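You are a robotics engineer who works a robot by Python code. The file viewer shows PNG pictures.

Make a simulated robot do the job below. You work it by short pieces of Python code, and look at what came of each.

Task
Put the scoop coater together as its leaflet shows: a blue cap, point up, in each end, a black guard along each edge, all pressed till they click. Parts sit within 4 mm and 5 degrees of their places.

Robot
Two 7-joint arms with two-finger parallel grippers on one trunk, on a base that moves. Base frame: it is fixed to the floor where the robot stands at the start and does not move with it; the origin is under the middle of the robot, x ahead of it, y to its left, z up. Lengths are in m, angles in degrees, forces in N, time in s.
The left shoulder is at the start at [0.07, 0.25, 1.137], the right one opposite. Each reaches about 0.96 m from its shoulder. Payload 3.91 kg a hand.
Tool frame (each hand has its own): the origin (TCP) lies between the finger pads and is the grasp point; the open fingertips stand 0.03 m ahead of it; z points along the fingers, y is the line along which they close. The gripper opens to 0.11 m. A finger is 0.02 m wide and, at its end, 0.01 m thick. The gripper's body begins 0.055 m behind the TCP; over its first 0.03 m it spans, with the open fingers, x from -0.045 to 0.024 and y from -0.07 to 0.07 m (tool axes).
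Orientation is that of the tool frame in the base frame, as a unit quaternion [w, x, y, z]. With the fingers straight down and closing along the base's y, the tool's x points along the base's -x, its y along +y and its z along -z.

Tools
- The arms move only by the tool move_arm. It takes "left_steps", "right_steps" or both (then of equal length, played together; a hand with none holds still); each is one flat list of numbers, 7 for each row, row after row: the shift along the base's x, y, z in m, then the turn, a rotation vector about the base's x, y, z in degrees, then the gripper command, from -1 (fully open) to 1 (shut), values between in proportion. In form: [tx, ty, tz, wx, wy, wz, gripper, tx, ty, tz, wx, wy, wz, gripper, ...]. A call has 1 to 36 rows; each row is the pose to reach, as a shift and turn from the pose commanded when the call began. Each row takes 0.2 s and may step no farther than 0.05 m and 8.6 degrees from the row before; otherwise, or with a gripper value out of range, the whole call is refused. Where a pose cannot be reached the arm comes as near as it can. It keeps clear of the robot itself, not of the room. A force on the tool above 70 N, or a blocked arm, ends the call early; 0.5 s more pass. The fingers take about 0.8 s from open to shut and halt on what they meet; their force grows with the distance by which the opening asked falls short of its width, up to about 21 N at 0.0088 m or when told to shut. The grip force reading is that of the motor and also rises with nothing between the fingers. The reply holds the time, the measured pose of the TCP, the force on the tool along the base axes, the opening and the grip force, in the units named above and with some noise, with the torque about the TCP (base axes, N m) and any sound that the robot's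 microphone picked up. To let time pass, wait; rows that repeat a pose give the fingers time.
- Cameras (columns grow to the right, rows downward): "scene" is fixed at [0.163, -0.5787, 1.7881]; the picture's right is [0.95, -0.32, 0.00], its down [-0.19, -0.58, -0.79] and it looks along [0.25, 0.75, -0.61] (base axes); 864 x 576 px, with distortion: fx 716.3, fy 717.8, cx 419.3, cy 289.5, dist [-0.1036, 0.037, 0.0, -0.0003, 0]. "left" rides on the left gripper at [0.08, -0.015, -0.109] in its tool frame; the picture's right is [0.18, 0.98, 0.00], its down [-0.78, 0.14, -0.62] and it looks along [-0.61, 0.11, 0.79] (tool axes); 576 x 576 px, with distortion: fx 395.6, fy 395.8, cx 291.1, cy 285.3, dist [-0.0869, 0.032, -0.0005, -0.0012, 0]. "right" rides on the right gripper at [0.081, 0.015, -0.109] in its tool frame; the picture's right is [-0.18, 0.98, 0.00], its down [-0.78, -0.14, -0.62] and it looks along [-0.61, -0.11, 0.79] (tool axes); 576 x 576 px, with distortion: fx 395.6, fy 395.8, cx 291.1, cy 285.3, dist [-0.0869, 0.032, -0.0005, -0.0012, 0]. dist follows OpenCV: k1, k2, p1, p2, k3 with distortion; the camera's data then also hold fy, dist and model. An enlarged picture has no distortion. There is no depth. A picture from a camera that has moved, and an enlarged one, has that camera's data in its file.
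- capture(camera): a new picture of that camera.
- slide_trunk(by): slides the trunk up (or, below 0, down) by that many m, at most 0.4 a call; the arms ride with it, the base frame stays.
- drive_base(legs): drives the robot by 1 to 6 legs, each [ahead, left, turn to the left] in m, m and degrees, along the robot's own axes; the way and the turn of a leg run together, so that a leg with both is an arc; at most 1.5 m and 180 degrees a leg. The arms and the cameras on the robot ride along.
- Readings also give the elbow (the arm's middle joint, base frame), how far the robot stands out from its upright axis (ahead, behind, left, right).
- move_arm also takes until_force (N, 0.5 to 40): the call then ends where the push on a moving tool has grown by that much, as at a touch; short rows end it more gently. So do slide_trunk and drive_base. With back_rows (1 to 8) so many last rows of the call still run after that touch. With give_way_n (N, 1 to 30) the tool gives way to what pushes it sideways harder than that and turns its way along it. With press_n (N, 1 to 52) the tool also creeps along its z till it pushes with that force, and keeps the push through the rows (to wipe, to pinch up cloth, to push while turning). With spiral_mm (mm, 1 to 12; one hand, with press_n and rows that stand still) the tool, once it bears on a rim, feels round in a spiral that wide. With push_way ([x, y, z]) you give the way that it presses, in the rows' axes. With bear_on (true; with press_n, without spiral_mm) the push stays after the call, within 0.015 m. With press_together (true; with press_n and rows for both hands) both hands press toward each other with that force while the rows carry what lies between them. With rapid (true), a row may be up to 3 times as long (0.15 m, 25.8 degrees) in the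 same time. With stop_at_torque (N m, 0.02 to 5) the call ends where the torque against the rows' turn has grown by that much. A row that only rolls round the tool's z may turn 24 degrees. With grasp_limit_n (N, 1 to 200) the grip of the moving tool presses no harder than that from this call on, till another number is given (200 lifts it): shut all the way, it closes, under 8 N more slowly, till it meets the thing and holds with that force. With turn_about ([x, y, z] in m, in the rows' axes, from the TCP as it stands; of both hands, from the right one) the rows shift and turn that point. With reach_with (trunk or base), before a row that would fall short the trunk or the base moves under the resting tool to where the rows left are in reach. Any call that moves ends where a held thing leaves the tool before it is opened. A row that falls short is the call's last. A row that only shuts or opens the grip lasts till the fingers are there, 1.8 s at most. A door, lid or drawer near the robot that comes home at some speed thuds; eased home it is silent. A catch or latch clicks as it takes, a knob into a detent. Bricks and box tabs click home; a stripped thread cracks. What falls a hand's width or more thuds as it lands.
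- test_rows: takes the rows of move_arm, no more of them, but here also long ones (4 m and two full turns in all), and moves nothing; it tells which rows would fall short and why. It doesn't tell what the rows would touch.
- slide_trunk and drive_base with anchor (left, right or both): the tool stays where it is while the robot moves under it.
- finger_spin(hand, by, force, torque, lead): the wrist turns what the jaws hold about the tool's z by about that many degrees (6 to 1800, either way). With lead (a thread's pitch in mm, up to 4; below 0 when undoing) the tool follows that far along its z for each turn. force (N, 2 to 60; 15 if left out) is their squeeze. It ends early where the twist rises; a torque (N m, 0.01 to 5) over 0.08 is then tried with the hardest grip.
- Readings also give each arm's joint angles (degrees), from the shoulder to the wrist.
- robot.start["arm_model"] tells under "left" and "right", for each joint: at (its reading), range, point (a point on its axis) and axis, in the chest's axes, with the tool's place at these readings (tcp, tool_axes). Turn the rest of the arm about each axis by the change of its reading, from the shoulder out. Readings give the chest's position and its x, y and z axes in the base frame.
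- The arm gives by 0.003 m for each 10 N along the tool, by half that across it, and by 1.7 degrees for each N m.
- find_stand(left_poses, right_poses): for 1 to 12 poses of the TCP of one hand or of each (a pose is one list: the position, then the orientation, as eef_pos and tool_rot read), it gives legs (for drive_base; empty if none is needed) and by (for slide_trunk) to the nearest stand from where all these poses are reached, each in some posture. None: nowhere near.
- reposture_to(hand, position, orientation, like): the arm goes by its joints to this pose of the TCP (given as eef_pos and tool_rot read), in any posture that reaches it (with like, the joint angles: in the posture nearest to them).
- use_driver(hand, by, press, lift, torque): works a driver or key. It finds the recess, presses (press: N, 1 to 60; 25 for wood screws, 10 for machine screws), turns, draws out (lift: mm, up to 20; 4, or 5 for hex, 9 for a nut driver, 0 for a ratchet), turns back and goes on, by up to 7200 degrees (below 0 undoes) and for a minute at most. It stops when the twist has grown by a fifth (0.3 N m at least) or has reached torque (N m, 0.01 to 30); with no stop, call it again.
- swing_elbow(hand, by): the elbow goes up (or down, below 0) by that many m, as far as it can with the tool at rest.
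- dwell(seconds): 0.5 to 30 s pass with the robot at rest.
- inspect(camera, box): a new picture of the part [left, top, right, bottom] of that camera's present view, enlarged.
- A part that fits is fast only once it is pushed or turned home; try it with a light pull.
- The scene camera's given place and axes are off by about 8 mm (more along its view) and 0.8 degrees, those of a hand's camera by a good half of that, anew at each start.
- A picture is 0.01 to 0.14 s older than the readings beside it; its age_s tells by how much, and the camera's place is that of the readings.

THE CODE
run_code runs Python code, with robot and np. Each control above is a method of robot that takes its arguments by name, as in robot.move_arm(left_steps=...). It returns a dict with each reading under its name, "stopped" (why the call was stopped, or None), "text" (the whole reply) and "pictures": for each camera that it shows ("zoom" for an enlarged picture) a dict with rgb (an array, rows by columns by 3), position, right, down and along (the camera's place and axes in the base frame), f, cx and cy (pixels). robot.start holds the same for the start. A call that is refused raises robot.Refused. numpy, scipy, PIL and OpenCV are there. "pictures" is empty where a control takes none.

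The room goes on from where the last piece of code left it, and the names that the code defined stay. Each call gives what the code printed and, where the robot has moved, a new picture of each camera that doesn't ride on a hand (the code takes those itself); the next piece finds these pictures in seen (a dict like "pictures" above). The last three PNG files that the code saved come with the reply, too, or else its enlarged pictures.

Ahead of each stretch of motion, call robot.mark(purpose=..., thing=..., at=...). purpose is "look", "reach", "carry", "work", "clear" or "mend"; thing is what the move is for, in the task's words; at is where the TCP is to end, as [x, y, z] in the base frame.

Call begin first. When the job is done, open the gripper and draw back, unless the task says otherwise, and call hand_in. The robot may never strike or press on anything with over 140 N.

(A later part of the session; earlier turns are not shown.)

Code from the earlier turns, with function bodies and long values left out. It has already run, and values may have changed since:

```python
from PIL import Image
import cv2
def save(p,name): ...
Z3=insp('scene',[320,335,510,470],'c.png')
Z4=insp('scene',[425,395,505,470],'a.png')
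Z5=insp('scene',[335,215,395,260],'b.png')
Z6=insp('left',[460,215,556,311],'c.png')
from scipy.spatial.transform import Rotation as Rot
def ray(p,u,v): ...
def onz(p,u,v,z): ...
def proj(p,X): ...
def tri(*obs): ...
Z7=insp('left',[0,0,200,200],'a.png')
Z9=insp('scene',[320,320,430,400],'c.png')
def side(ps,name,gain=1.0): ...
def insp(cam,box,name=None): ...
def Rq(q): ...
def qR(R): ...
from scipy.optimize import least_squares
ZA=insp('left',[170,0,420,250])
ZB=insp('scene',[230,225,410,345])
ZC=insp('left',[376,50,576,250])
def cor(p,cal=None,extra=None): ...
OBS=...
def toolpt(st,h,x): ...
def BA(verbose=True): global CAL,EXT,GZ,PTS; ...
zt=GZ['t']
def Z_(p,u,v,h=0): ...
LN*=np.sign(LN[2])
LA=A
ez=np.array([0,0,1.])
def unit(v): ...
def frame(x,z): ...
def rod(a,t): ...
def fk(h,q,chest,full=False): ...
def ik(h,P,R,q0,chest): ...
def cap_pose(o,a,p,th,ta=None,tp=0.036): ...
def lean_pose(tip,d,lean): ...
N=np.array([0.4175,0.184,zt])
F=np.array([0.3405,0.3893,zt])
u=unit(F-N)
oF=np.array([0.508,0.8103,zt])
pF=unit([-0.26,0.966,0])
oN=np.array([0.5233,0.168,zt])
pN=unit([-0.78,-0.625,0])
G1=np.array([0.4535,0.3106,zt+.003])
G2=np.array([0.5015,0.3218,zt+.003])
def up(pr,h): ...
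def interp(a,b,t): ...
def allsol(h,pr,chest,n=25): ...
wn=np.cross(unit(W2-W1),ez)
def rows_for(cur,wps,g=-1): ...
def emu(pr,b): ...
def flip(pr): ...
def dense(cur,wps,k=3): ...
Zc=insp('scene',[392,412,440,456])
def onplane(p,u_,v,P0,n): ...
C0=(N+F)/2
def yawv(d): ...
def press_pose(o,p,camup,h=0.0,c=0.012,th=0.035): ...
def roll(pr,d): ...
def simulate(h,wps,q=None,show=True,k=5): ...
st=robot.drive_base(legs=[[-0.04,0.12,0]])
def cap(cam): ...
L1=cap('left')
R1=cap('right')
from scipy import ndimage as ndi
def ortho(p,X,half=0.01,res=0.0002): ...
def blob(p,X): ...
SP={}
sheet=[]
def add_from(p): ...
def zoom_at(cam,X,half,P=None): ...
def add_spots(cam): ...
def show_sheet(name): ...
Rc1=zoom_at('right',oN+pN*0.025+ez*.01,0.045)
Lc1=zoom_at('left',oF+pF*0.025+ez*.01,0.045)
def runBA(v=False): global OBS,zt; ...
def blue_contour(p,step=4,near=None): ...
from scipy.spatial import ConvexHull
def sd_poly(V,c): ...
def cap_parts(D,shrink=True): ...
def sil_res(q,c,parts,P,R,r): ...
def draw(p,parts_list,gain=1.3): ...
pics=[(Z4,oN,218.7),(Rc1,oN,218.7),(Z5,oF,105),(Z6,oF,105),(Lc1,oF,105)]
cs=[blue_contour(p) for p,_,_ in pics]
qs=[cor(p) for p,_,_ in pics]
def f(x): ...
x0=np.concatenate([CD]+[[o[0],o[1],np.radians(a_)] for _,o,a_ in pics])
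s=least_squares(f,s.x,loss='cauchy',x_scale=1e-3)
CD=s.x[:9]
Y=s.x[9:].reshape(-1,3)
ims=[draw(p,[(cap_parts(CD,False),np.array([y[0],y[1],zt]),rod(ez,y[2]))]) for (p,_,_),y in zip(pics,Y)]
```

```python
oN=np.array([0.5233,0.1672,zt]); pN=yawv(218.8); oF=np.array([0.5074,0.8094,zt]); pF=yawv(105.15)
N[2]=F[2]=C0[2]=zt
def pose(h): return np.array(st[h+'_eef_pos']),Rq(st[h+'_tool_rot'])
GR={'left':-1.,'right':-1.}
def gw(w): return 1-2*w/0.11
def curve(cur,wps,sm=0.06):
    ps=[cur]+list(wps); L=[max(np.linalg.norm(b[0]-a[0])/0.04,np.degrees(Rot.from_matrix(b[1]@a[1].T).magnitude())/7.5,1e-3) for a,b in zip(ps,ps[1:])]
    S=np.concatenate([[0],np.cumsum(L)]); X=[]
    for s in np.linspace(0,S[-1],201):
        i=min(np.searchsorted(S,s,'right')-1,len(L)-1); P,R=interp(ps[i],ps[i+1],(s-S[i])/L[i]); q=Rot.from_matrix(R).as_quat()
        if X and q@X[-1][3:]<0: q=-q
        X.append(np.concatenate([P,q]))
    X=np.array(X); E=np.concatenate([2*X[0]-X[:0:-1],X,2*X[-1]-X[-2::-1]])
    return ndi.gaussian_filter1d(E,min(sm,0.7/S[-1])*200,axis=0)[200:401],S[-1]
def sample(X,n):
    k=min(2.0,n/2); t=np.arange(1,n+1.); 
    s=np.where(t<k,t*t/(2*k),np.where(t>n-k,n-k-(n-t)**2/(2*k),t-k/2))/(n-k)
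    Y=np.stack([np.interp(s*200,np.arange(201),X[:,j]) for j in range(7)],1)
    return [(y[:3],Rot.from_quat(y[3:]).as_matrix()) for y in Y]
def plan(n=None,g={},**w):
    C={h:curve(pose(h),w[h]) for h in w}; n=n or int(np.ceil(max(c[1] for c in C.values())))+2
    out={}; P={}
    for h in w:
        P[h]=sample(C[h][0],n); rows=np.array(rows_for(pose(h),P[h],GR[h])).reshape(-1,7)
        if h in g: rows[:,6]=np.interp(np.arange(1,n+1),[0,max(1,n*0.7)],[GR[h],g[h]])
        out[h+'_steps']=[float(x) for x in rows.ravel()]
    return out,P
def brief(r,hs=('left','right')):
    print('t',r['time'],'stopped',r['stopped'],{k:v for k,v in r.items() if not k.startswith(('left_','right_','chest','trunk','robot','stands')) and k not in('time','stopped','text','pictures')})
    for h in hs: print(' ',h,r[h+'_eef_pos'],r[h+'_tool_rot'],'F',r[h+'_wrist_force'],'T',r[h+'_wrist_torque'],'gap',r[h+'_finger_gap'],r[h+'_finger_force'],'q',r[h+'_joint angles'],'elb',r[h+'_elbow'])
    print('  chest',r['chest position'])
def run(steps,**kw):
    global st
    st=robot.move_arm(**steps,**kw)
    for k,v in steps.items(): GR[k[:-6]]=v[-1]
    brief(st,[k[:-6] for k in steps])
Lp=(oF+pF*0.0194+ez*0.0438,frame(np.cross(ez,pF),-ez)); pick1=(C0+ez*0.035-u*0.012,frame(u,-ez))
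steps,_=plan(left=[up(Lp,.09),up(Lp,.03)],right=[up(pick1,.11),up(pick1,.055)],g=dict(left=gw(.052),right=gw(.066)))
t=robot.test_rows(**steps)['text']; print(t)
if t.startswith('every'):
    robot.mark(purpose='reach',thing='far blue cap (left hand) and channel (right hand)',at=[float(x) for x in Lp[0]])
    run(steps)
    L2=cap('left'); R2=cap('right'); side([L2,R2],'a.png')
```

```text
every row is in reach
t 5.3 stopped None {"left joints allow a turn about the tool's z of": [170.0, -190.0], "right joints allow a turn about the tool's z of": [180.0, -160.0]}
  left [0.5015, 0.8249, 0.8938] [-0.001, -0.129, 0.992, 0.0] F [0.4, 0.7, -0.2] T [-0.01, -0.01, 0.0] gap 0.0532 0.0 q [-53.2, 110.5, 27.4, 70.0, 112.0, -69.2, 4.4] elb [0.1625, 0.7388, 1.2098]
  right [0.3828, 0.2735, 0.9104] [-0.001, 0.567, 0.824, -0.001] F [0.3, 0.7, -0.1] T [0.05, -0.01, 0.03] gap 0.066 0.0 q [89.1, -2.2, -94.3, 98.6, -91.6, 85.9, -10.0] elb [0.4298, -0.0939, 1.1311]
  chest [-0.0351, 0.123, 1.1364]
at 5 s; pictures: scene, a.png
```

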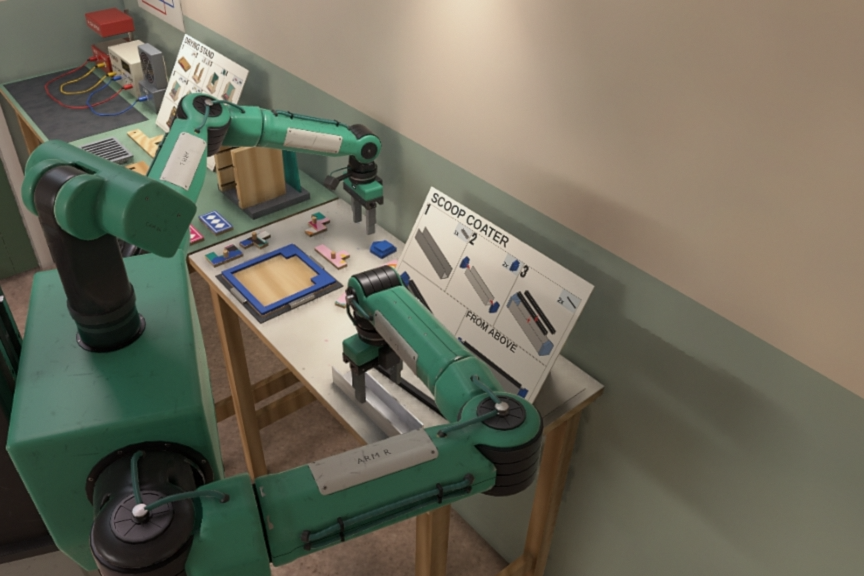

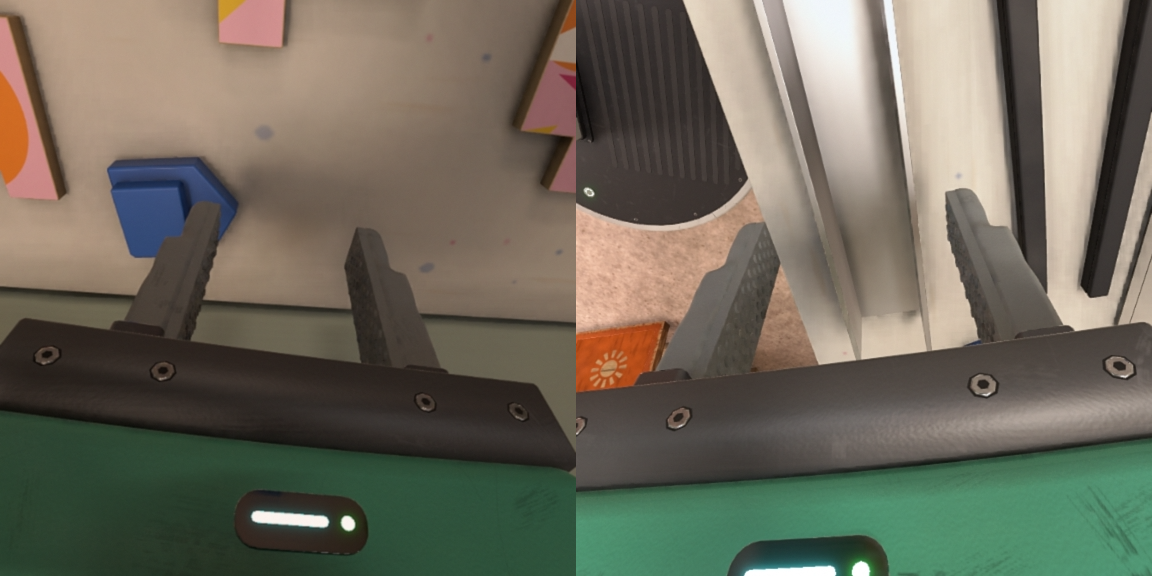

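```python
print(st['text'])
sheet=[]
SP['s_c']=Z_(Z3,387,298); OBS['s_c']=('t',[]); SP['s_b0']=PTS['spot'].copy(); OBS['s_b0']=('t',[])
for c in('scene','left','right'): add_spots(c)
def fit_cap(p,o,ang,z=None,freez=False):
    c=blue_contour(p); q=cor(p); z=zt if z is None else z
    f=lambda y: np.append(sil_res(q,c,cap_parts(CD),np.array([y[0],y[1],y[3]]),rod(ez,y[2]),CD[8])/0.0002,(y[3]-z)/(0.01 if freez else 1e-3)*np.ones(1 if freez else 2000)*(1 if freez else 10))
    s=least_squares(f,[o[0],o[1],np.radians(ang),z],loss='soft_l1',x_scale=1e-3); s=least_squares(f,s.x,loss='cauchy',x_scale=1e-3)
    return np.array([s.x[0],s.x[1],s.x[3]]),np.degrees(s.x[2]),np.median(np.abs(s.fun[:len(c)]))
a_,b_=Z_(L2,108,168,.012),Z_(L2,200,165,.012); ang=np.degrees(np.arctan2(*(b_-a_)[1::-1])); o=a_+yawv(ang-90)*0.0245; o[2]=zt; print(o,ang)
Lc2=zoom_at('left',o+yawv(ang)*.025+ez*.01,0.042); Sc2=zoom_at('scene',o+yawv(ang)*.025+ez*.01,0.06)
ims=[]
for p in(Lc2,Sc2):
    r=fit_cap(p,o,ang); print(r,fit_cap(p,o,ang,freez=True)); ims.append(draw(p,[(cap_parts(CD,False),r[0],rod(ez,np.radians(r[1])))]))
side(ims,'b.png')
Rn=insp('right',[240,240,380,380]); Rm=insp('right',[150,0,400,250]); side([Rn,Rm],'c.png')
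```

```text
time: 5.3
left_eef_pos: [0.5015, 0.8249, 0.8938]
left_tool_rot: [-0.001, -0.129, 0.992, 0.0]
left_wrist_force: [0.4, 0.7, -0.2]
left_wrist_torque: [-0.01, -0.01, 0.0]
left_finger_gap: 0.0532
left_finger_force: 0.0
left_joint angles: [-53.2, 110.5, 27.4, 70.0, 112.0, -69.2, 4.4]
left_elbow: [0.1625, 0.7388, 1.2098]
right_eef_pos: [0.3828, 0.2735, 0.9104]
right_tool_rot: [-0.001, 0.567, 0.824, -0.001]
right_wrist_force: [0.3, 0.7, -0.1]
right_wrist_torque: [0.05, -0.01, 0.03]
right_finger_gap: 0.066
right_finger_force: 0.0
right_joint angles: [89.1, -2.2, -94.3, 98.6, -91.6, 85.9, -10.0]
right_elbow: [0.4298, -0.0939, 1.1311]
left joints allow a turn about the tool's z of: [170.0, -190.0]
right joints allow a turn about the tool's z of: [180.0, -160.0]
trunk travel left (down, up): [-0.572, 0.368]
robot x, y, heading: [-0.0426, 0.118, -0.2]
stands out: [0.59, 0.29, 0.766, 0.309]
chest position: [-0.0351, 0.123, 1.1364]
chest axes: [[1.0, 0.0, -0.0034], [0.0, 1.0, -0.0026], [0.0034, 0.0026, 1.0]]
scene s_r2 [-0.5 -0.6]; scene s_b0 [ 0.2 -0.4]; left s_b [ 2.  -0.2]; left s_b3 [ 1.  -1.8]; left s_r2 [ 0.7 -1.8]; [0.543  0.7547 0.8178] 116.17343322700093
(array([0.5441, 0.7535, 0.8178]), np.float64(116.58144158574832), np.float64(0.5318800806924814)) (array([0.5444, 0.7534, 0.8172]), np.float64(116.62703840056764), np.float64(0.4695223051099322))
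(array([0.5433, 0.7547, 0.8178]), np.float64(116.46969899866541), np.float64(0.2988661422957824)) (array([0.5432, 0.7546, 0.8178]), np.float64(116.46872512421758), np.float64(0.30467192635233237))
at 5 s; pictures: b.png, c.png
```

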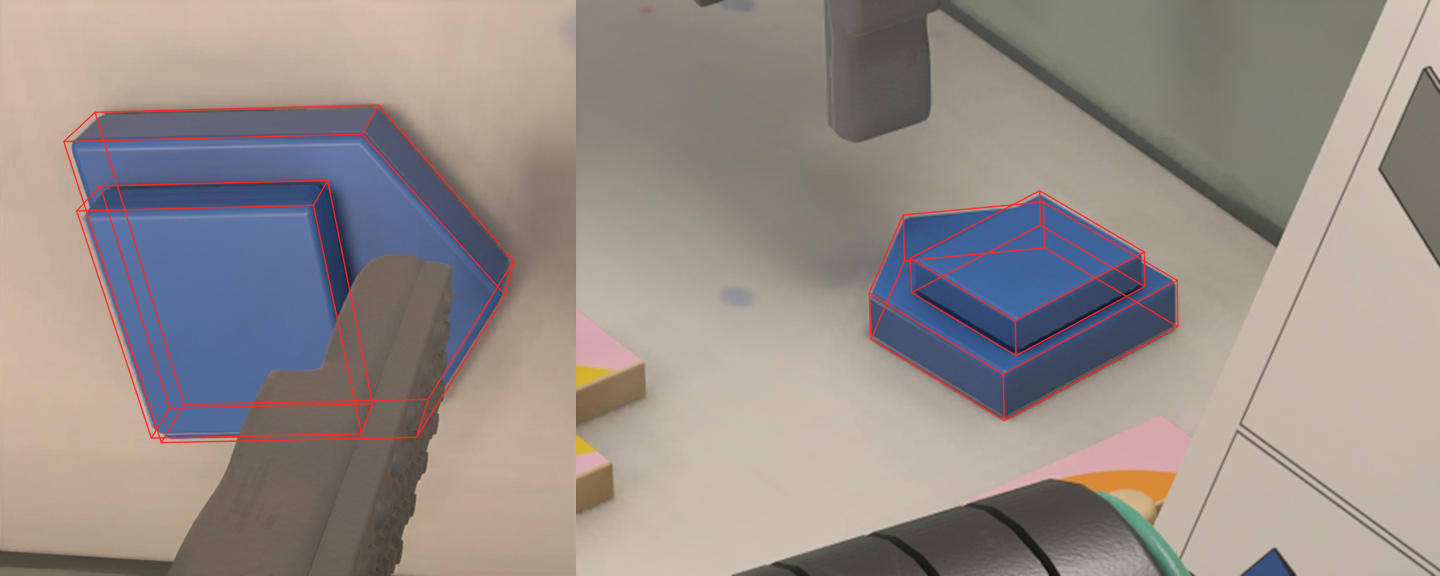

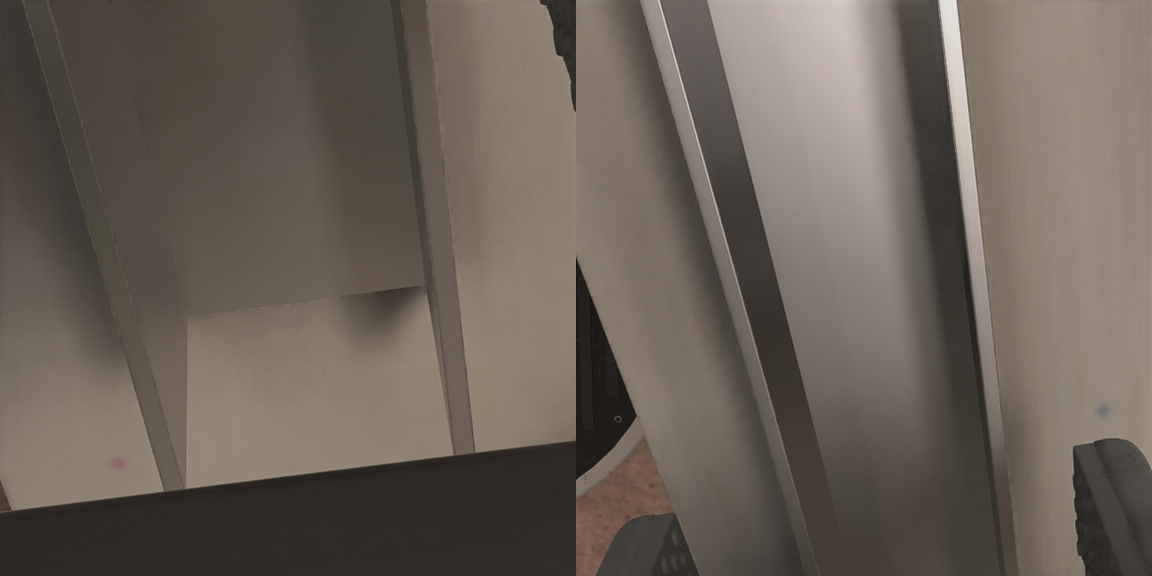

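```python
OBS['s_r3'][1].extend([(Z3,406,570),(Rn,118,463)])
OBS['fl1']=('f',[(Zc,289,493),(Rn,188,317)]); OBS['fl2']=('f',[(Zc,511,356),(Rn,426,285)]); OBS['ch2']=('f',OBS['ch2'][1])
OBS['s_c'][1].extend([(Z3,387,298),(Rm,527,411)])
zz=zoom_at('left',SP['s_b0'],0.03); print(blob(zz,SP['s_b0'])[0]); OBS['s_b0'][1].append((L2,264,132.5))
runBA(True)
print(fit_cap(Lc2,o,ang),fit_cap(Sc2,o,ang))
w_=np.cross(u,ez)
def chc(X): return np.round(np.array([(X-N)@u,(X-N)@w_])*1000,2)
print('R outer',[chc(Z_(p,a_,b_,0.04)) for p,a_,b_ in((Rm,65,0),(Rm,381,0),(Rn,165,488),(Rn,474,452))])
print('R inner',[chc(Z_(p,a_,b_,0.04)) for p,a_,b_ in((Rm,85,0),(Rm,362,0),(Rn,186,487),(Rn,453,453))])
print('R floor',[chc(Z_(Rn,a_,b_,0.003)) for a_,b_ in((188,317),(426,285))])
print('S',[chc(Z_(Zc,a_,b_,0.04)) for a_,b_ in((273,318),(289,308),(515,171),(531,162))],[chc(Z_(Z9,a_,b_,0.04)) for a_,b_ in((121,331),(128,327),(250,265),(258,261))])
```

```text
None
spot [0.4805 0.8039 0.8178] [0.32 0.26]
p1 [0.4    0.4261 0.826 ] [0.04 0.04]
p2 [0.4495 0.4348 0.8261] [0.34 0.21]
p3 [0.4065 0.5318 0.826 ] [0.27 0.16]
p4 [0.3779 0.6074 0.826 ] [0.16 0.12]
p5 [0.4678 0.626  0.826 ] [0.5  0.47]
p6 [0.4326 0.6609 0.826 ] [0.55 0.54]
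p7 [0.4154 0.7319 0.826 ] [0.56 0.55]
p8 [0.3793 0.8282 0.8261] [0.92 0.45]
p9 [0.4535 0.7743 0.826 ] [0.37 0.34]
c1 [0.4941 0.8645 0.8281] [0.08 0.08]
c2 [0.4856 0.8033 0.8281] [0.53 0.6 ]
c3 [0.5325 0.8158 0.8281] [0.33 0.27]
c4 [0.54   0.1484 0.8281] [0.14 0.11]
g1 [0.4905 0.8077 0.8369] [0.39 0.39]
g2 [0.5253 0.8175 0.8369] [0.08 0.08]
g3 [0.5336 0.1511 0.8368] [0.24 0.19]
ch1 [0.3607 0.3967 0.8574] [0.12 0.11]
ch2 [0.3592 0.3957 0.8207] [0.22 0.15]
lf1 [0.5971 0.1476 0.8209] [0.42 0.36]
lf2 [0.4478 0.5401 0.8208] [0.12 0.12]
tray [0.4119 0.6673 0.8205] [0.21 0.2 ]
s_red [0.3344 0.4999 0.8178] [0.11 0.07]
s_dot [0.3677 0.4828 0.8178] [0.11 0.26 0.21]
s_g2 [0.4899 0.1942 0.8178] [0.17 0.13]
s_r3 [0.3956 0.1375 0.8178] [0.13 0.13]
s_b [0.5106 0.9173 0.8178] [0.04 0.04]
s_b3 [0.411  0.8758 0.8178] [0.24 0.3  0.27]
s_r2 [0.4161 0.8498 0.8178] [0.22 0.27 0.33 0.14]
s_c [0.4328 0.2801 0.8178] [0.2 0.2]
s_b0 [0.4807 0.8038 0.8178] [0.13 0.12]
fl1 [0.4011 0.1769 0.8208] [0.07 0.08]
fl2 [0.4368 0.1902 0.8207] [0.05 0.05]
fix left [ 0.0627 -0.3587]
fix left [0.1899 0.0065]
fix left [ 0.2156 -0.5201]
fix left [-0.0484  0.0864]
fix right [ 0.0151 -0.1448]
fix right [0.5569 0.3689]
fix right [-0.0907 -0.5921]
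fix right [-0.0414  0.346 ]
fix scene [-1.2432 -2.0022]
{'scene': array([-0.0018,  0.0092, -0.0192,  0.0048,  0.0091, -0.0094]), 'left': array([ 0.003 , -0.0007, -0.001 ,  0.005 , -0.0034, -0.0039]), 'right': array([ 0.0025, -0.0004,  0.0109, -0.0043,  0.0066,  0.0056])}
sd {'scene': array([0.003 , 0.0031, 0.0041, 0.0019, 0.002 , 0.0024]), 'left': array([0.0005, 0.0006, 0.0008, 0.0026, 0.0017, 0.0018]), 'right': array([0.001 , 0.0007, 0.0008, 0.0035, 0.0049, 0.0029])}
{'c': np.float64(0.8280972557443063), 'f': np.float64(0.8207437746948101), 'g': np.float64(0.836852231050796), 'l': np.float64(0.8208488941395066), 'p': np.float64(0.826021006211313), 't': np.float64(0.8178119220579634)} {'c': np.float64(0.0012602668876391199), 'f': np.float64(0.001009438255996706), 'g': np.float64(0.0012754890798880377), 'l': np.float64(0.001205602898730781), 'p': np.float64(0.0010626765600478768), 't': np.float64(0.0009824729937694435)}
(array([0.5445, 0.7536, 0.8178]), np.float64(116.58083346391032), np.float64(0.3977065303915688)) (array([0.5447, 0.7539, 0.8178]), np.float64(116.51857244820586), np.float64(0.3029263385248874))
R outer [array([174.63, -20.67]), array([167.01,  23.  ]), array([  0.92, -20.42]), array([ 0.58, 23.08])]
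R inner [array([174.15, -17.91]), array([167.47,  20.37]), array([  0.6 , -17.46]), array([ 0.9, 20.2])]
R floor [array([ -1.14, -17.65]), array([-1.05, 20.42])]
S [array([ -1.  , -20.67]), array([ -0.96, -17.98]), array([-1.03, 20.18]), array([-1.13, 22.85])] [array([218.86, -21.11]), array([219.  , -18.83]), array([218.86,  19.85]), array([218.83,  22.41])]
at 5 s; pictures: 178_zoom.png
```

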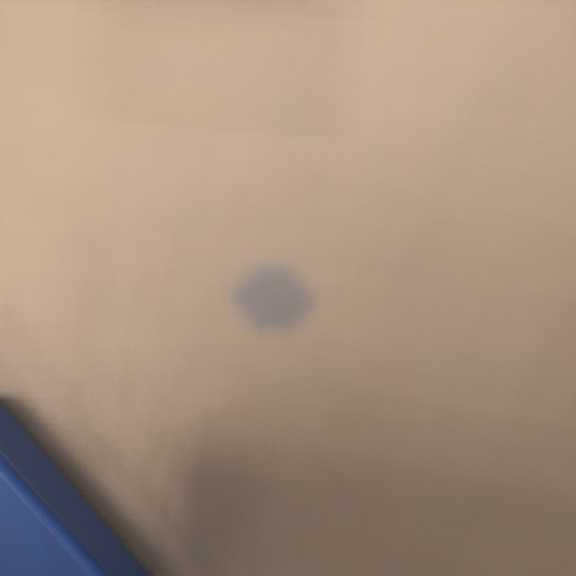

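```python
N=N-0.00105*u+0.00125*w_; F=N+0.22*u-0.0003*w_; N[2]=F[2]=zt; u=unit(F-N); w_=np.cross(u,ez); C0=(N+F)/2
oF=np.array([0.5446,0.7537,zt]); pF=yawv(116.55)
print(fit_cap(Z4,oN,218.8),fit_cap(Rc1,oN,218.8))
Lp=(oF+pF*0.0194+ez*0.0438,frame(np.cross(ez,pF),-ez)); pick1=(C0+ez*0.035-u*0.012,frame(u,-ez))
steps,P=plan(n=6,left=[up(Lp,.027),up(Lp,.001)],right=[pick1])
for p in P['left']: print(np.round((p[0]-Lp[0])*1000,1))
t=robot.test_rows(**steps)['text']; print(t)
if t.startswith('every'):
    robot.mark(purpose='reach',thing='far blue cap (left hand) and channel (right hand)',at=[float(x) for x in Lp[0]])
    run(steps); print(pose('left')[0]-Lp[0],pose('right')[0]-pick1[0])
    L3=cap('left'); R3=cap('right'); side([L3,R3],'a.png')
```

```text
(array([0.5246, 0.167 , 0.8178]), np.float64(218.87365191701247), np.float64(0.3287458134204737)) (array([0.5242, 0.1664, 0.8178]), np.float64(218.6176513697312), np.float64(0.18488386087994896))
[-31.4  49.1  31.7]
[-22.3  34.9  30.4]
[-10.2  16.   28.5]
[-0.5  0.7 22.7]
[-0.   0.   6.6]
[0. 0. 1.]
every row is in reach
t 7.1 stopped None {"left joints allow a turn about the tool's z of": [190.0, -170.0], "right joints allow a turn about the tool's z of": [190.0, -160.0]}
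  left [0.5366, 0.7724, 0.8621] [0.0, -0.232, 0.973, 0.0] F [-0.1, -0.4, 1.4] T [0.0, 0.04, -0.01] gap 0.0532 0.1 q [-58.9, 117.4, 26.1, 72.1, 116.7, -62.0, 21.8] elb [0.2039, 0.719, 1.2218]
  right [0.3854, 0.2752, 0.8527] [0.002, 0.571, 0.821, 0.003] F [0.2, 0.3, -0.8] T [0.0, -0.02, 0.01] gap 0.066 0.1 q [84.9, -2.7, -99.0, 96.9, -96.8, 81.9, -9.9] elb [0.4272, -0.0909, 1.0986]
  chest [-0.0347, 0.123, 1.1363]
[0.0007 0.0013 0.0005] [ 0.0009  0.     -0.0001]
at 7 s; pictures: scene, a.png
```

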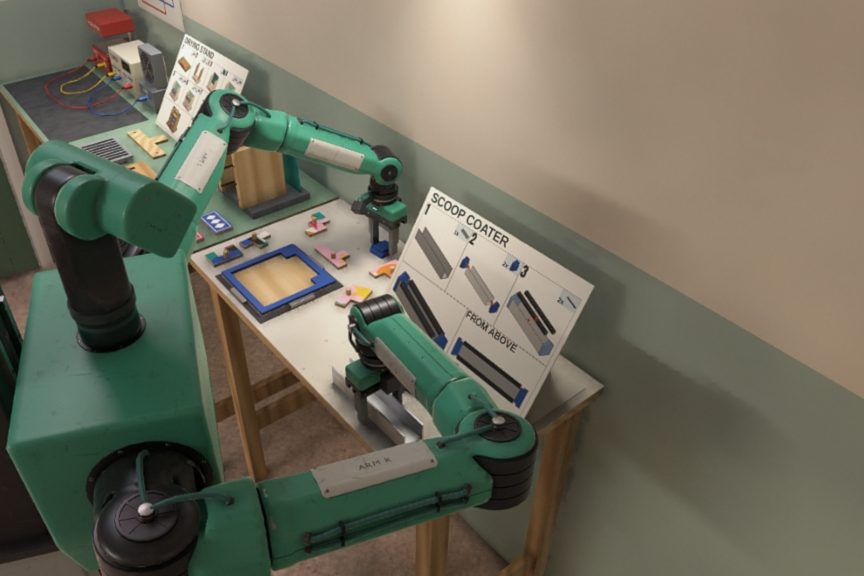

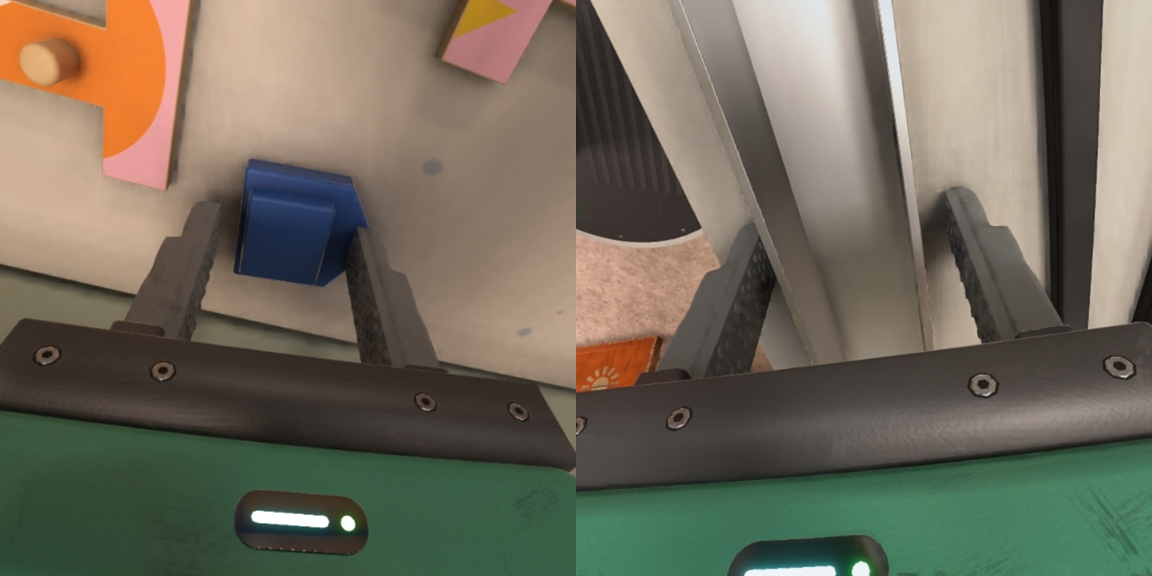

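```python
robot.mark(purpose='reach',thing='far blue cap (left hand) and channel (right hand)',at=[float(x) for x in Lp[0]])
run(dict(left_steps=[0,0,0,0,0,0,1.],right_steps=[0,0,0,0,0,0,1.]))
L4=cap('left'); R4=cap('right'); side([L4,R4],'a.png')
def camR(p): return np.stack([p['right'],p['down'],p['along']],1)
for p in (R2,R3,R4): print(p['position'],np.degrees(Rot.from_matrix(camR(p)@camR(R4).T).as_rotvec()))
Lc3=zoom_at('left',oF+pF*.025+ez*.01,0.042); print(fit_cap(Lc3,oF,116.5),fit_cap(Lc3,oF,116.5,freez=True))
Rm2=insp('right',[60,0,430,370],'b.png')
Sx=zoom_at('scene',C0+ez*.02,0.09); save(Sx,'c.png')
GRASP={h:pose(h) for h in('left','right')}
```

```text
t 8.1 stopped None {"left joints allow a turn about the tool's z of": [190.0, -170.0], "right joints allow a turn about the tool's z of": [190.0, -160.0]}
  left [0.5375, 0.7711, 0.8619] [-0.002, -0.232, 0.973, -0.001] F [0.2, 0.1, -1.2] T [-0.01, 0.0, -0.04] gap 0.0315 20.8 q [-59.1, 117.5, 26.3, 71.8, 117.0, -62.3, 21.5] elb [0.2033, 0.7188, 1.2186]
  right [0.3853, 0.2752, 0.8528] [0.001, 0.571, 0.821, 0.0] F [0.1, -0.1, 0.4] T [0.06, -0.02, 0.0] gap 0.0437 21.7 q [84.9, -2.7, -98.9, 96.8, -96.6, 82.0, -10.0] elb [0.4264, -0.0927, 1.0986]
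  chest [-0.0346, 0.1229, 1.1363]
[0.3674 0.3559 1.0191] [0.0873 0.2334 0.4912]
[0.3701 0.3551 0.9611] [ 0.2195 -0.3746 -0.0373]
[0.3704 0.356  0.9603] [ 0.  0. -0.]
(array([0.5452, 0.7553, 0.8178]), np.float64(116.41535499536857), np.float64(0.9378080647093394)) (array([0.545 , 0.755 , 0.8184]), np.float64(116.30849672375687), np.float64(0.4614670358540668))
at 8 s; pictures: scene, a.png, b.png, c.png
```

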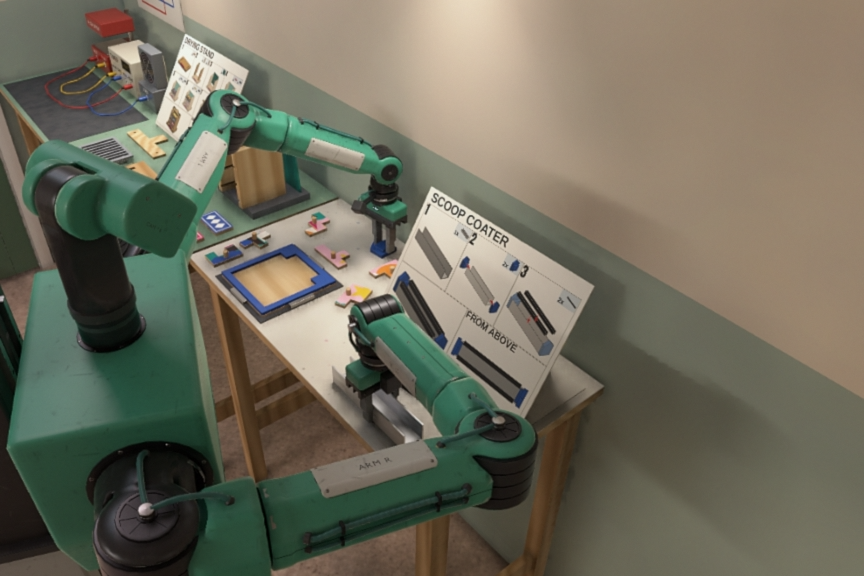

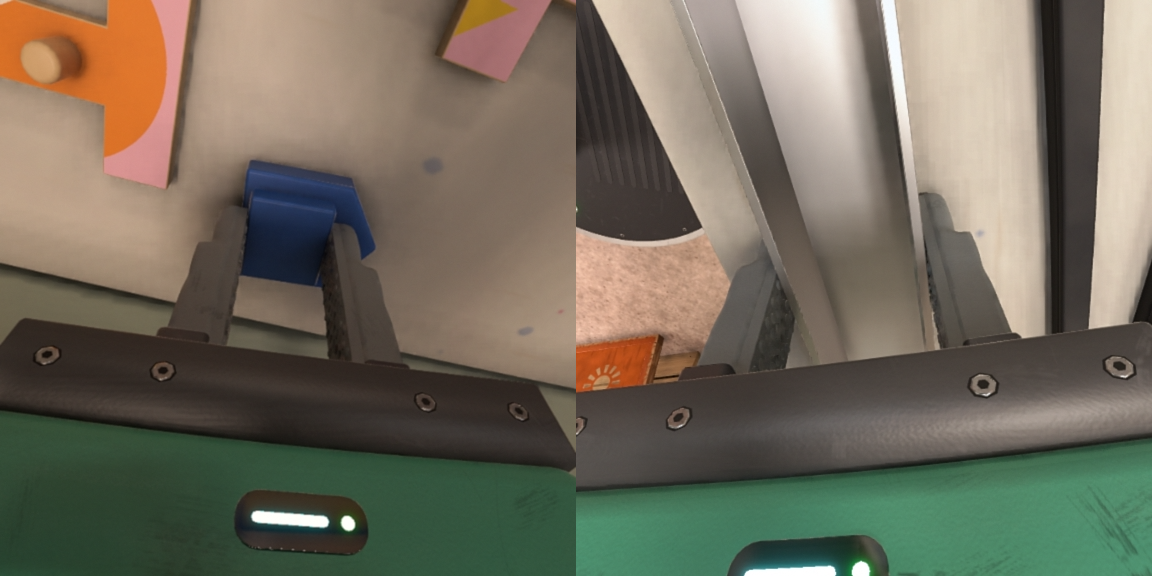

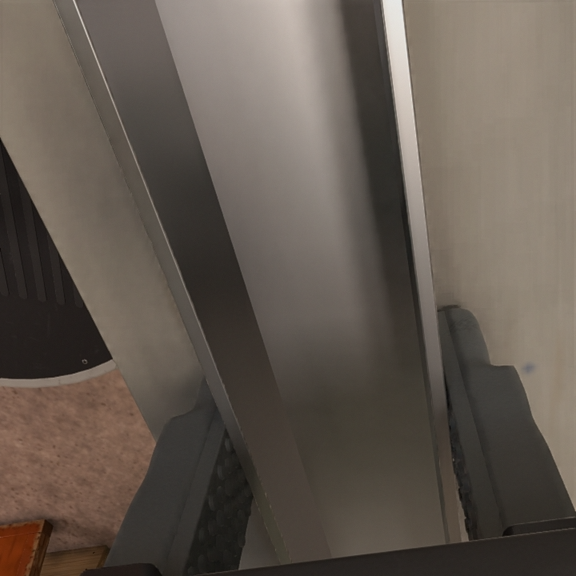

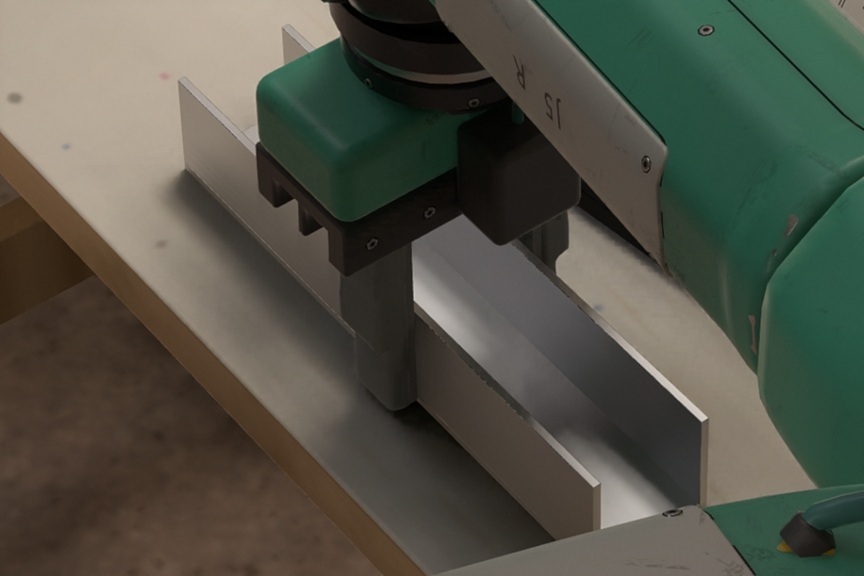

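```python
print('S',[chc(Z_(Sx,a_,b_,0.04)) for a_,b_ in((594,489),(709,418),(178,80),(289,24))], chc(GRASP['right'][0]))
def boxpts(lo,hi,d=0.015):
    g=[np.linspace(a,b,max(2,int((b-a)/d)+1)) for a,b in zip(lo,hi)]; return np.array(np.meshgrid(*g)).reshape(3,-1).T
def handpts(h):
    s=-1 if h=='left' else 1
    return np.concatenate([boxpts([-.01,-.04,-.055],[.01,.04,.03]),boxpts([-.024,-.065,-.11],[.024,.065,-.055]),boxpts([-.047,-.025,-.11],[0,.025,-.055]),boxpts([-.04,-.04,-.23],[.04,.04,-.11]),boxpts([.06,s*.015-.022,-.15],[.112,s*.015+.022,-.095])])
def W_(pr,V): return V@pr[1].T+pr[0]
CHP=boxpts([-.098,-.022,-.005],[.122,.022,.035]); CPP=boxpts([-.025,-.02,.02],[.025,.04,.044])
from scipy.spatial import cKDTree
def clear(P,load={}):
    n=max(len(v) for v in P.values())
    for i in range(n):
        X={h:W_(P[h][i] if h in P else pose(h),np.concatenate([handpts(h)]+([load[h]] if h in load else []))) for h in('left','right')}
        print(i,' '.join('%s z%.0f leaf%.0f wall%.0f'%(h[0],1000*(X[h][:,2].min()-zt),1000*np.maximum((X[h]-LA)@LN,np.maximum((X[h]-LA)@e_-0.42,-(X[h]-LA)@e_)).min(),1000*(0.845-(X[h]@wn).max())) for h in P),'apart %.0f'%(1000*cKDTree(X['left']).query(X['right'])[0].min()))
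e_=unit(PTS['lf2']-PTS['lf1'])
oN=np.array([0.5244,0.1667,zt]); pN=yawv(218.75)
pS=yawv(290); oS=np.array([0.37,0.32,zt])-pS*0.02
Ls=(oS+pS*0.0194+ez*0.044,frame(np.cross(ez,pS),-ez)); Lm=(np.array([0.37,0.62,zt+0.14]),frame(yawv(120),-ez))
m=lean_pose(np.array([0.44,0.25,zt+0.17]),yawv(100),88)
steps,P=plan(left=[(Lp[0]+np.array([-.02,-.005,.07]),Lp[1]),Lm,up(Ls,.06),up(Ls,.008)],right=[up(pick1,.06),m,press_pose(oN,pN,True,0.05),press_pose(oN,pN,True,0.016)])
clear(P,dict(left=CPP,right=CHP)); print(robot.test_rows(**steps)['text'])
```

```text
S [array([ -0.3 , -22.11]), array([-0.05, 21.85]), array([220.5 , -21.46]), array([220.13,  22.28])] [97.75  0.76]
0 l z9 leaf116 wall20 r z7 leaf101 wall322 apart 303
1 l z36 leaf117 wall29 r z28 leaf112 wall322 apart 300
2 l z62 leaf117 wall43 r z48 leaf123 wall321 apart 299
3 l z72 leaf112 wall58 r z53 leaf127 wall320 apart 304
4 l z74 leaf103 wall71 r z50 leaf128 wall318 apart 306
5 l z77 leaf95 wall86 r z47 leaf128 wall316 apart 289
6 l z79 leaf88 wall100 r z44 leaf127 wall314 apart 275
7 l z81 leaf82 wall114 r z41 leaf124 wall313 apart 266
8 l z83 leaf77 wall126 r z40 leaf121 wall311 apart 253
9 l z85 leaf84 wall138 r z39 leaf118 wall309 apart 245
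10 l z88 leaf76 wall150 r z39 leaf116 wall308 apart 242
11 l z90 leaf77 wall164 r z40 leaf114 wall306 apart 244
12 l z92 leaf81 wall179 r z43 leaf112 wall305 apart 252
13 l z94 leaf81 wall195 r z46 leaf111 wall303 apart 257
14 l z95 leaf72 wall209 r z50 leaf110 wall302 apart 258
15 l z93 leaf55 wall221 r z56 leaf109 wall300 apart 257
16 l z90 leaf61 wall227 r z62 leaf109 wall299 apart 254
17 l z88 leaf62 wall233 r z67 leaf109 wall299 apart 248
18 l z85 leaf66 wall240 r z70 leaf106 wall301 apart 234
19 l z83 leaf71 wall249 r z70 leaf102 wall299 apart 217
20 l z80 leaf76 wall254 r z69 leaf98 wall296 apart 201
21 l z77 leaf82 wall252 r z68 leaf94 wall293 apart 186
22 l z75 leaf89 wall251 r z67 leaf90 wall291 apart 165
23 l z72 leaf96 wall251 r z66 leaf87 wall289 apart 146
24 l z70 leaf104 wall252 r z66 leaf84 wall288 apart 132
25 l z67 leaf112 wall256 r z65 leaf81 wall287 apart 125
26 l z64 leaf121 wall261 r z64 leaf79 wall287 apart 119
27 l z59 leaf124 wall267 r z60 leaf76 wall288 apart 109
28 l z41 leaf120 wall272 r z50 leaf70 wall288 apart 102
29 l z17 leaf108 wall272 r z34 leaf62 wall288 apart 100
30 l z8 leaf104 wall272 r z28 leaf59 wall288 apart 100
every row is in reach
at 8 s; pictures: scene
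```

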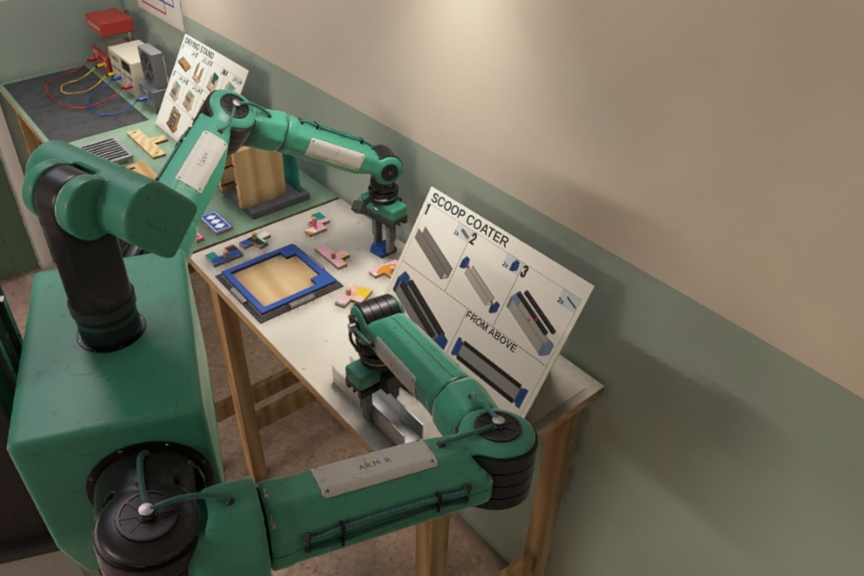

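```python
robot.mark(purpose='carry',thing='channel over the near blue cap (right hand), far blue cap to where it is pressed (left hand)',at=[float(x) for x in press_pose(oN,pN,True,0.016)[0]])
run(steps)
def err(h,pr): 
    P,R=pose(h); return np.round((P-pr[0])*1000,1),np.round(np.degrees(Rot.from_matrix(R@pr[1].T).as_rotvec()),2)
print(err('left',Ls),err('right',press_pose(oN,pN,True)))
L5=cap('left'); R5=cap('right'); side([L5,R5],'a.png')
Sx=zoom_at('scene',oN+pN*.02+ez*.04,0.07); save(Sx,'b.png')
```

```text
t 15.4 stopped None {"left joints allow a turn about the tool's z of": [90.0, -250.0], "right joints allow a turn about the tool's z of": [30.0, -160.0]}
  left [0.3687, 0.3208, 0.8708] [0.001, 0.985, 0.174, -0.006] F [0.5, 0.4, -0.1] T [-0.01, 0.02, -0.05] gap 0.0315 21.0 q [-58.6, 141.9, 38.9, 132.3, 90.2, -51.7, -77.2] elb [0.3103, 0.6061, 1.2914]
  right [0.4951, 0.1435, 0.9432] [-0.234, 0.668, 0.233, 0.667] F [-0.2, -0.5, -1.8] T [-0.01, 0.03, 0.0] gap 0.0437 21.0 q [4.7, 1.9, -28.6, 123.6, -163.2, 37.2, -9.3] elb [0.0795, -0.1349, 0.7413]
  chest [-0.0372, 0.1214, 1.1357]
(array([-1.1,  0.2,  9. ]), array([-0.23,  0.66,  0.04])) (array([-2. , -1.3, 15.4]), array([ 0.05,  0.1 , -0.19]))
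at 15 s; pictures: scene, a.png, b.png
```

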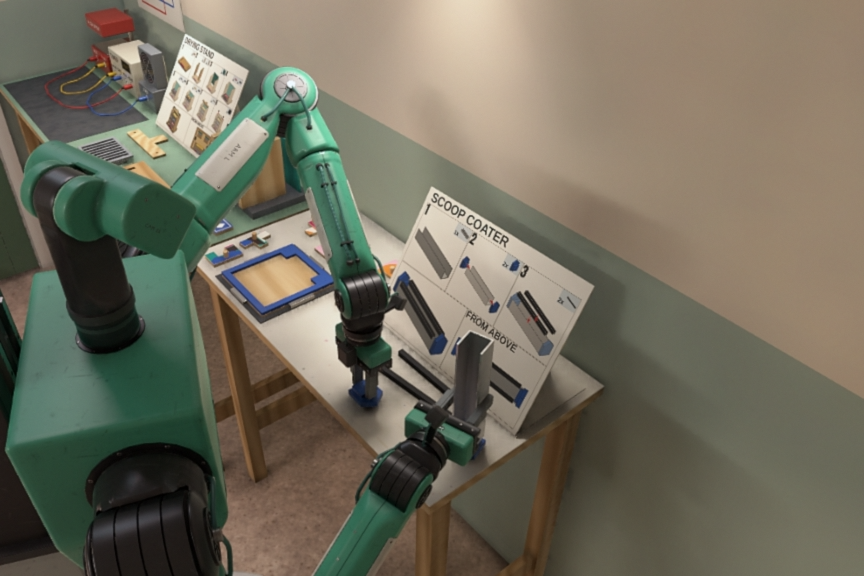

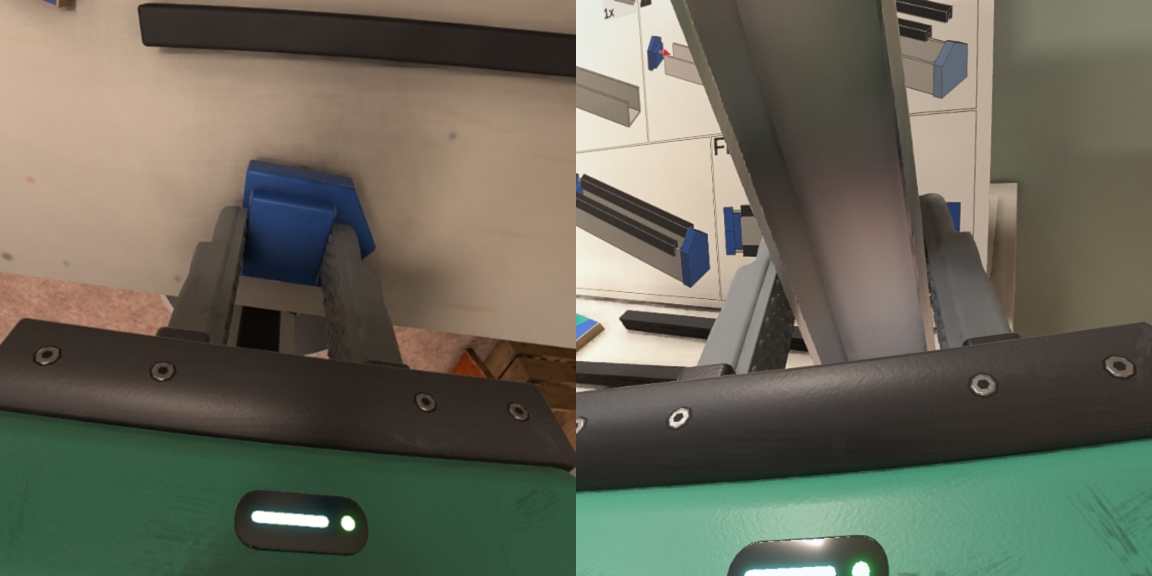

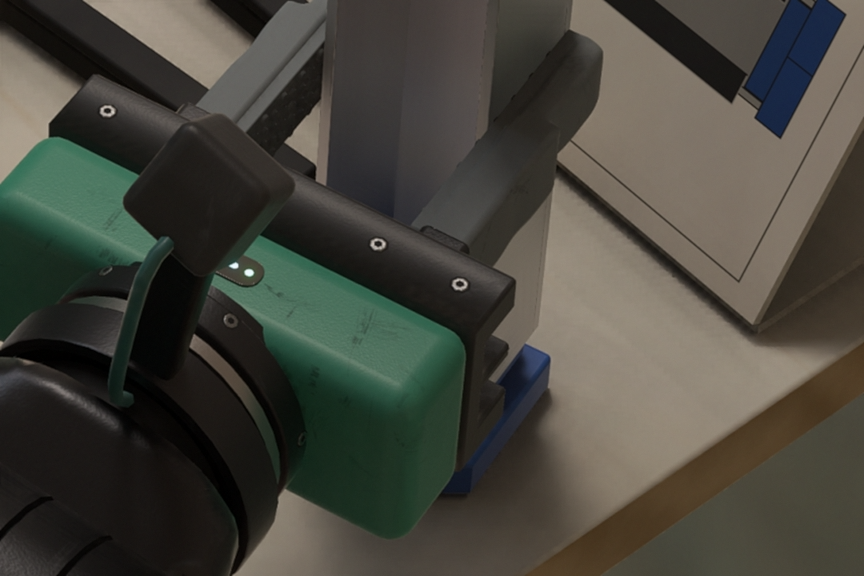

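```python
a=press_pose(oN,pN,True,0.05); b=press_pose(oS,pS,False,0.05)
for rd in (1,-1):
    mid=interp(roll(a,90*rd),roll(b,-90*rd),.5)
    w=[press_pose(oN,pN,True,-0.005),a,mid,b,press_pose(oS,pS,False,-0.005),b,roll(m,90*rd),up(pick1,.1),pick1]
    print(rd,robot.test_rows(right_steps=rows_for(pose('right'),dense(pose('right'),w,3),1.))['text'])
MOUNT={h:(pose(h)[1].T@(p['position']-pose(h)[0]),pose(h)[1].T@camR(p)) for h,p in(('left',L5),('right',R5))}
def virt(h,pr):
    p=dict(L5 if h=='left' else R5); p['position']=pr[0]+pr[1]@MOUNT[h][0]; R=pr[1]@MOUNT[h][1]; p['right'],p['down'],p['along']=R.T; return cor(p)
for tip,yw,ln in (([0.38,0.44,.13],290,25),([0.39,0.42,.15],285,20),([0.36,0.46,.12],290,30)):
    Lv=lean_pose(np.array(tip)+ez*zt,yawv(yw),ln); Lv=flip(Lv); q=virt('left',Lv)
    print(Lv[0],q['position'],proj(q,[oN+pN*.02+ez*.02,oN+pN*.02+ez*.1,oS+pS*.02+ez*.02,G1,G2]).round())
```

```text
1 right hand would fall short: row 11, 12, 13, 14, 18, 19, 20, 21, 22, 23, 24, 25, 26, 27 (row 11: the arm would meet the robot's body; short by 0.004 m and 4.0 degrees; the last pose is in reach with the trunk moved by -0.2 m; with reach_with the robot looks for a place from which the rows are in reach)
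-1 right hand would fall short: row 11, 12, 13, 14, 15, 16, 17, 18, 19, 20, 24, 25, 26, 27 (row 11: the arm would meet the other arm; short by 0.029 m and 28.0 degrees; the last pose is in reach with the trunk moved by -0.2 m; with reach_with the robot looks for a place from which the rows are in reach)
[0.3757 0.4519 0.975 ] [0.3236 0.5614 1.0393] [[273. 306.]
 [266. 369.]
 [211. 187.]
 [300. 215.]
 [351. 227.]]
[0.3873 0.4299 0.996 ] [0.3466 0.5377 1.0706] [[293. 308.]
 [288. 371.]
 [221. 171.]
 [312. 200.]
 [366. 211.]]
[0.3549 0.4741 0.9638] [0.3011 0.5884 1.0173] [[282. 299.]
 [276. 360.]
 [227. 202.]
 [310. 222.]
 [358. 234.]]
at 15 s; pictures: scene
```

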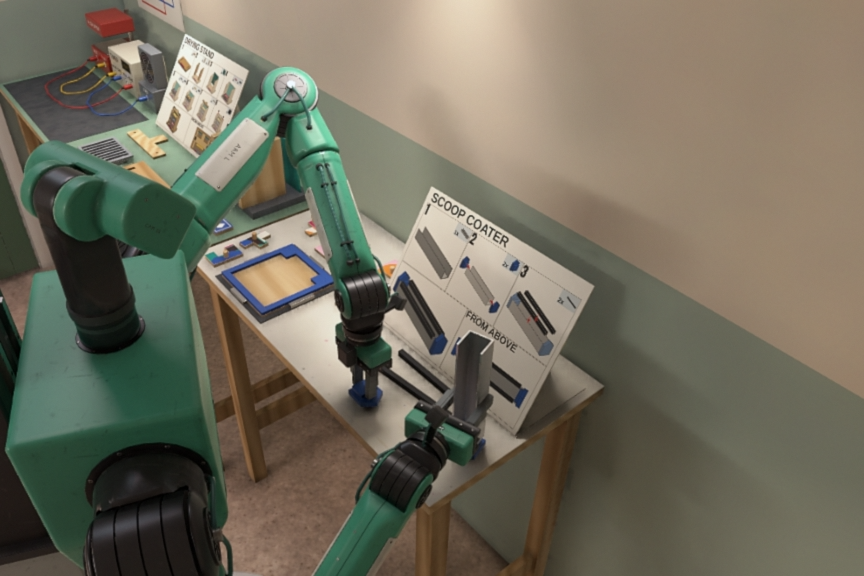

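```python
Lv=flip(lean_pose(np.array([0.375,0.45,zt+.125]),yawv(288),30))
for rd in (1,-1):
    mid=interp(roll(a,90*rd),roll(b,-90*rd),.5)
    w=[press_pose(oN,pN,True,-0.005),a,mid,b,press_pose(oS,pS,False,-0.005),b,roll(m,90*rd),up(pick1,.1),pick1]
    wl=[up(Ls,.05),Lv]+[Lv]*7
    print(rd,robot.test_rows(right_steps=rows_for(pose('right'),dense(pose('right'),w,3),1.),left_steps=rows_for(pose('left'),dense(pose('left'),wl,3),1.))['text'])
```

```text
1 every row is in reach
-1 every row is in reach
at 15 s; pictures: scene
```

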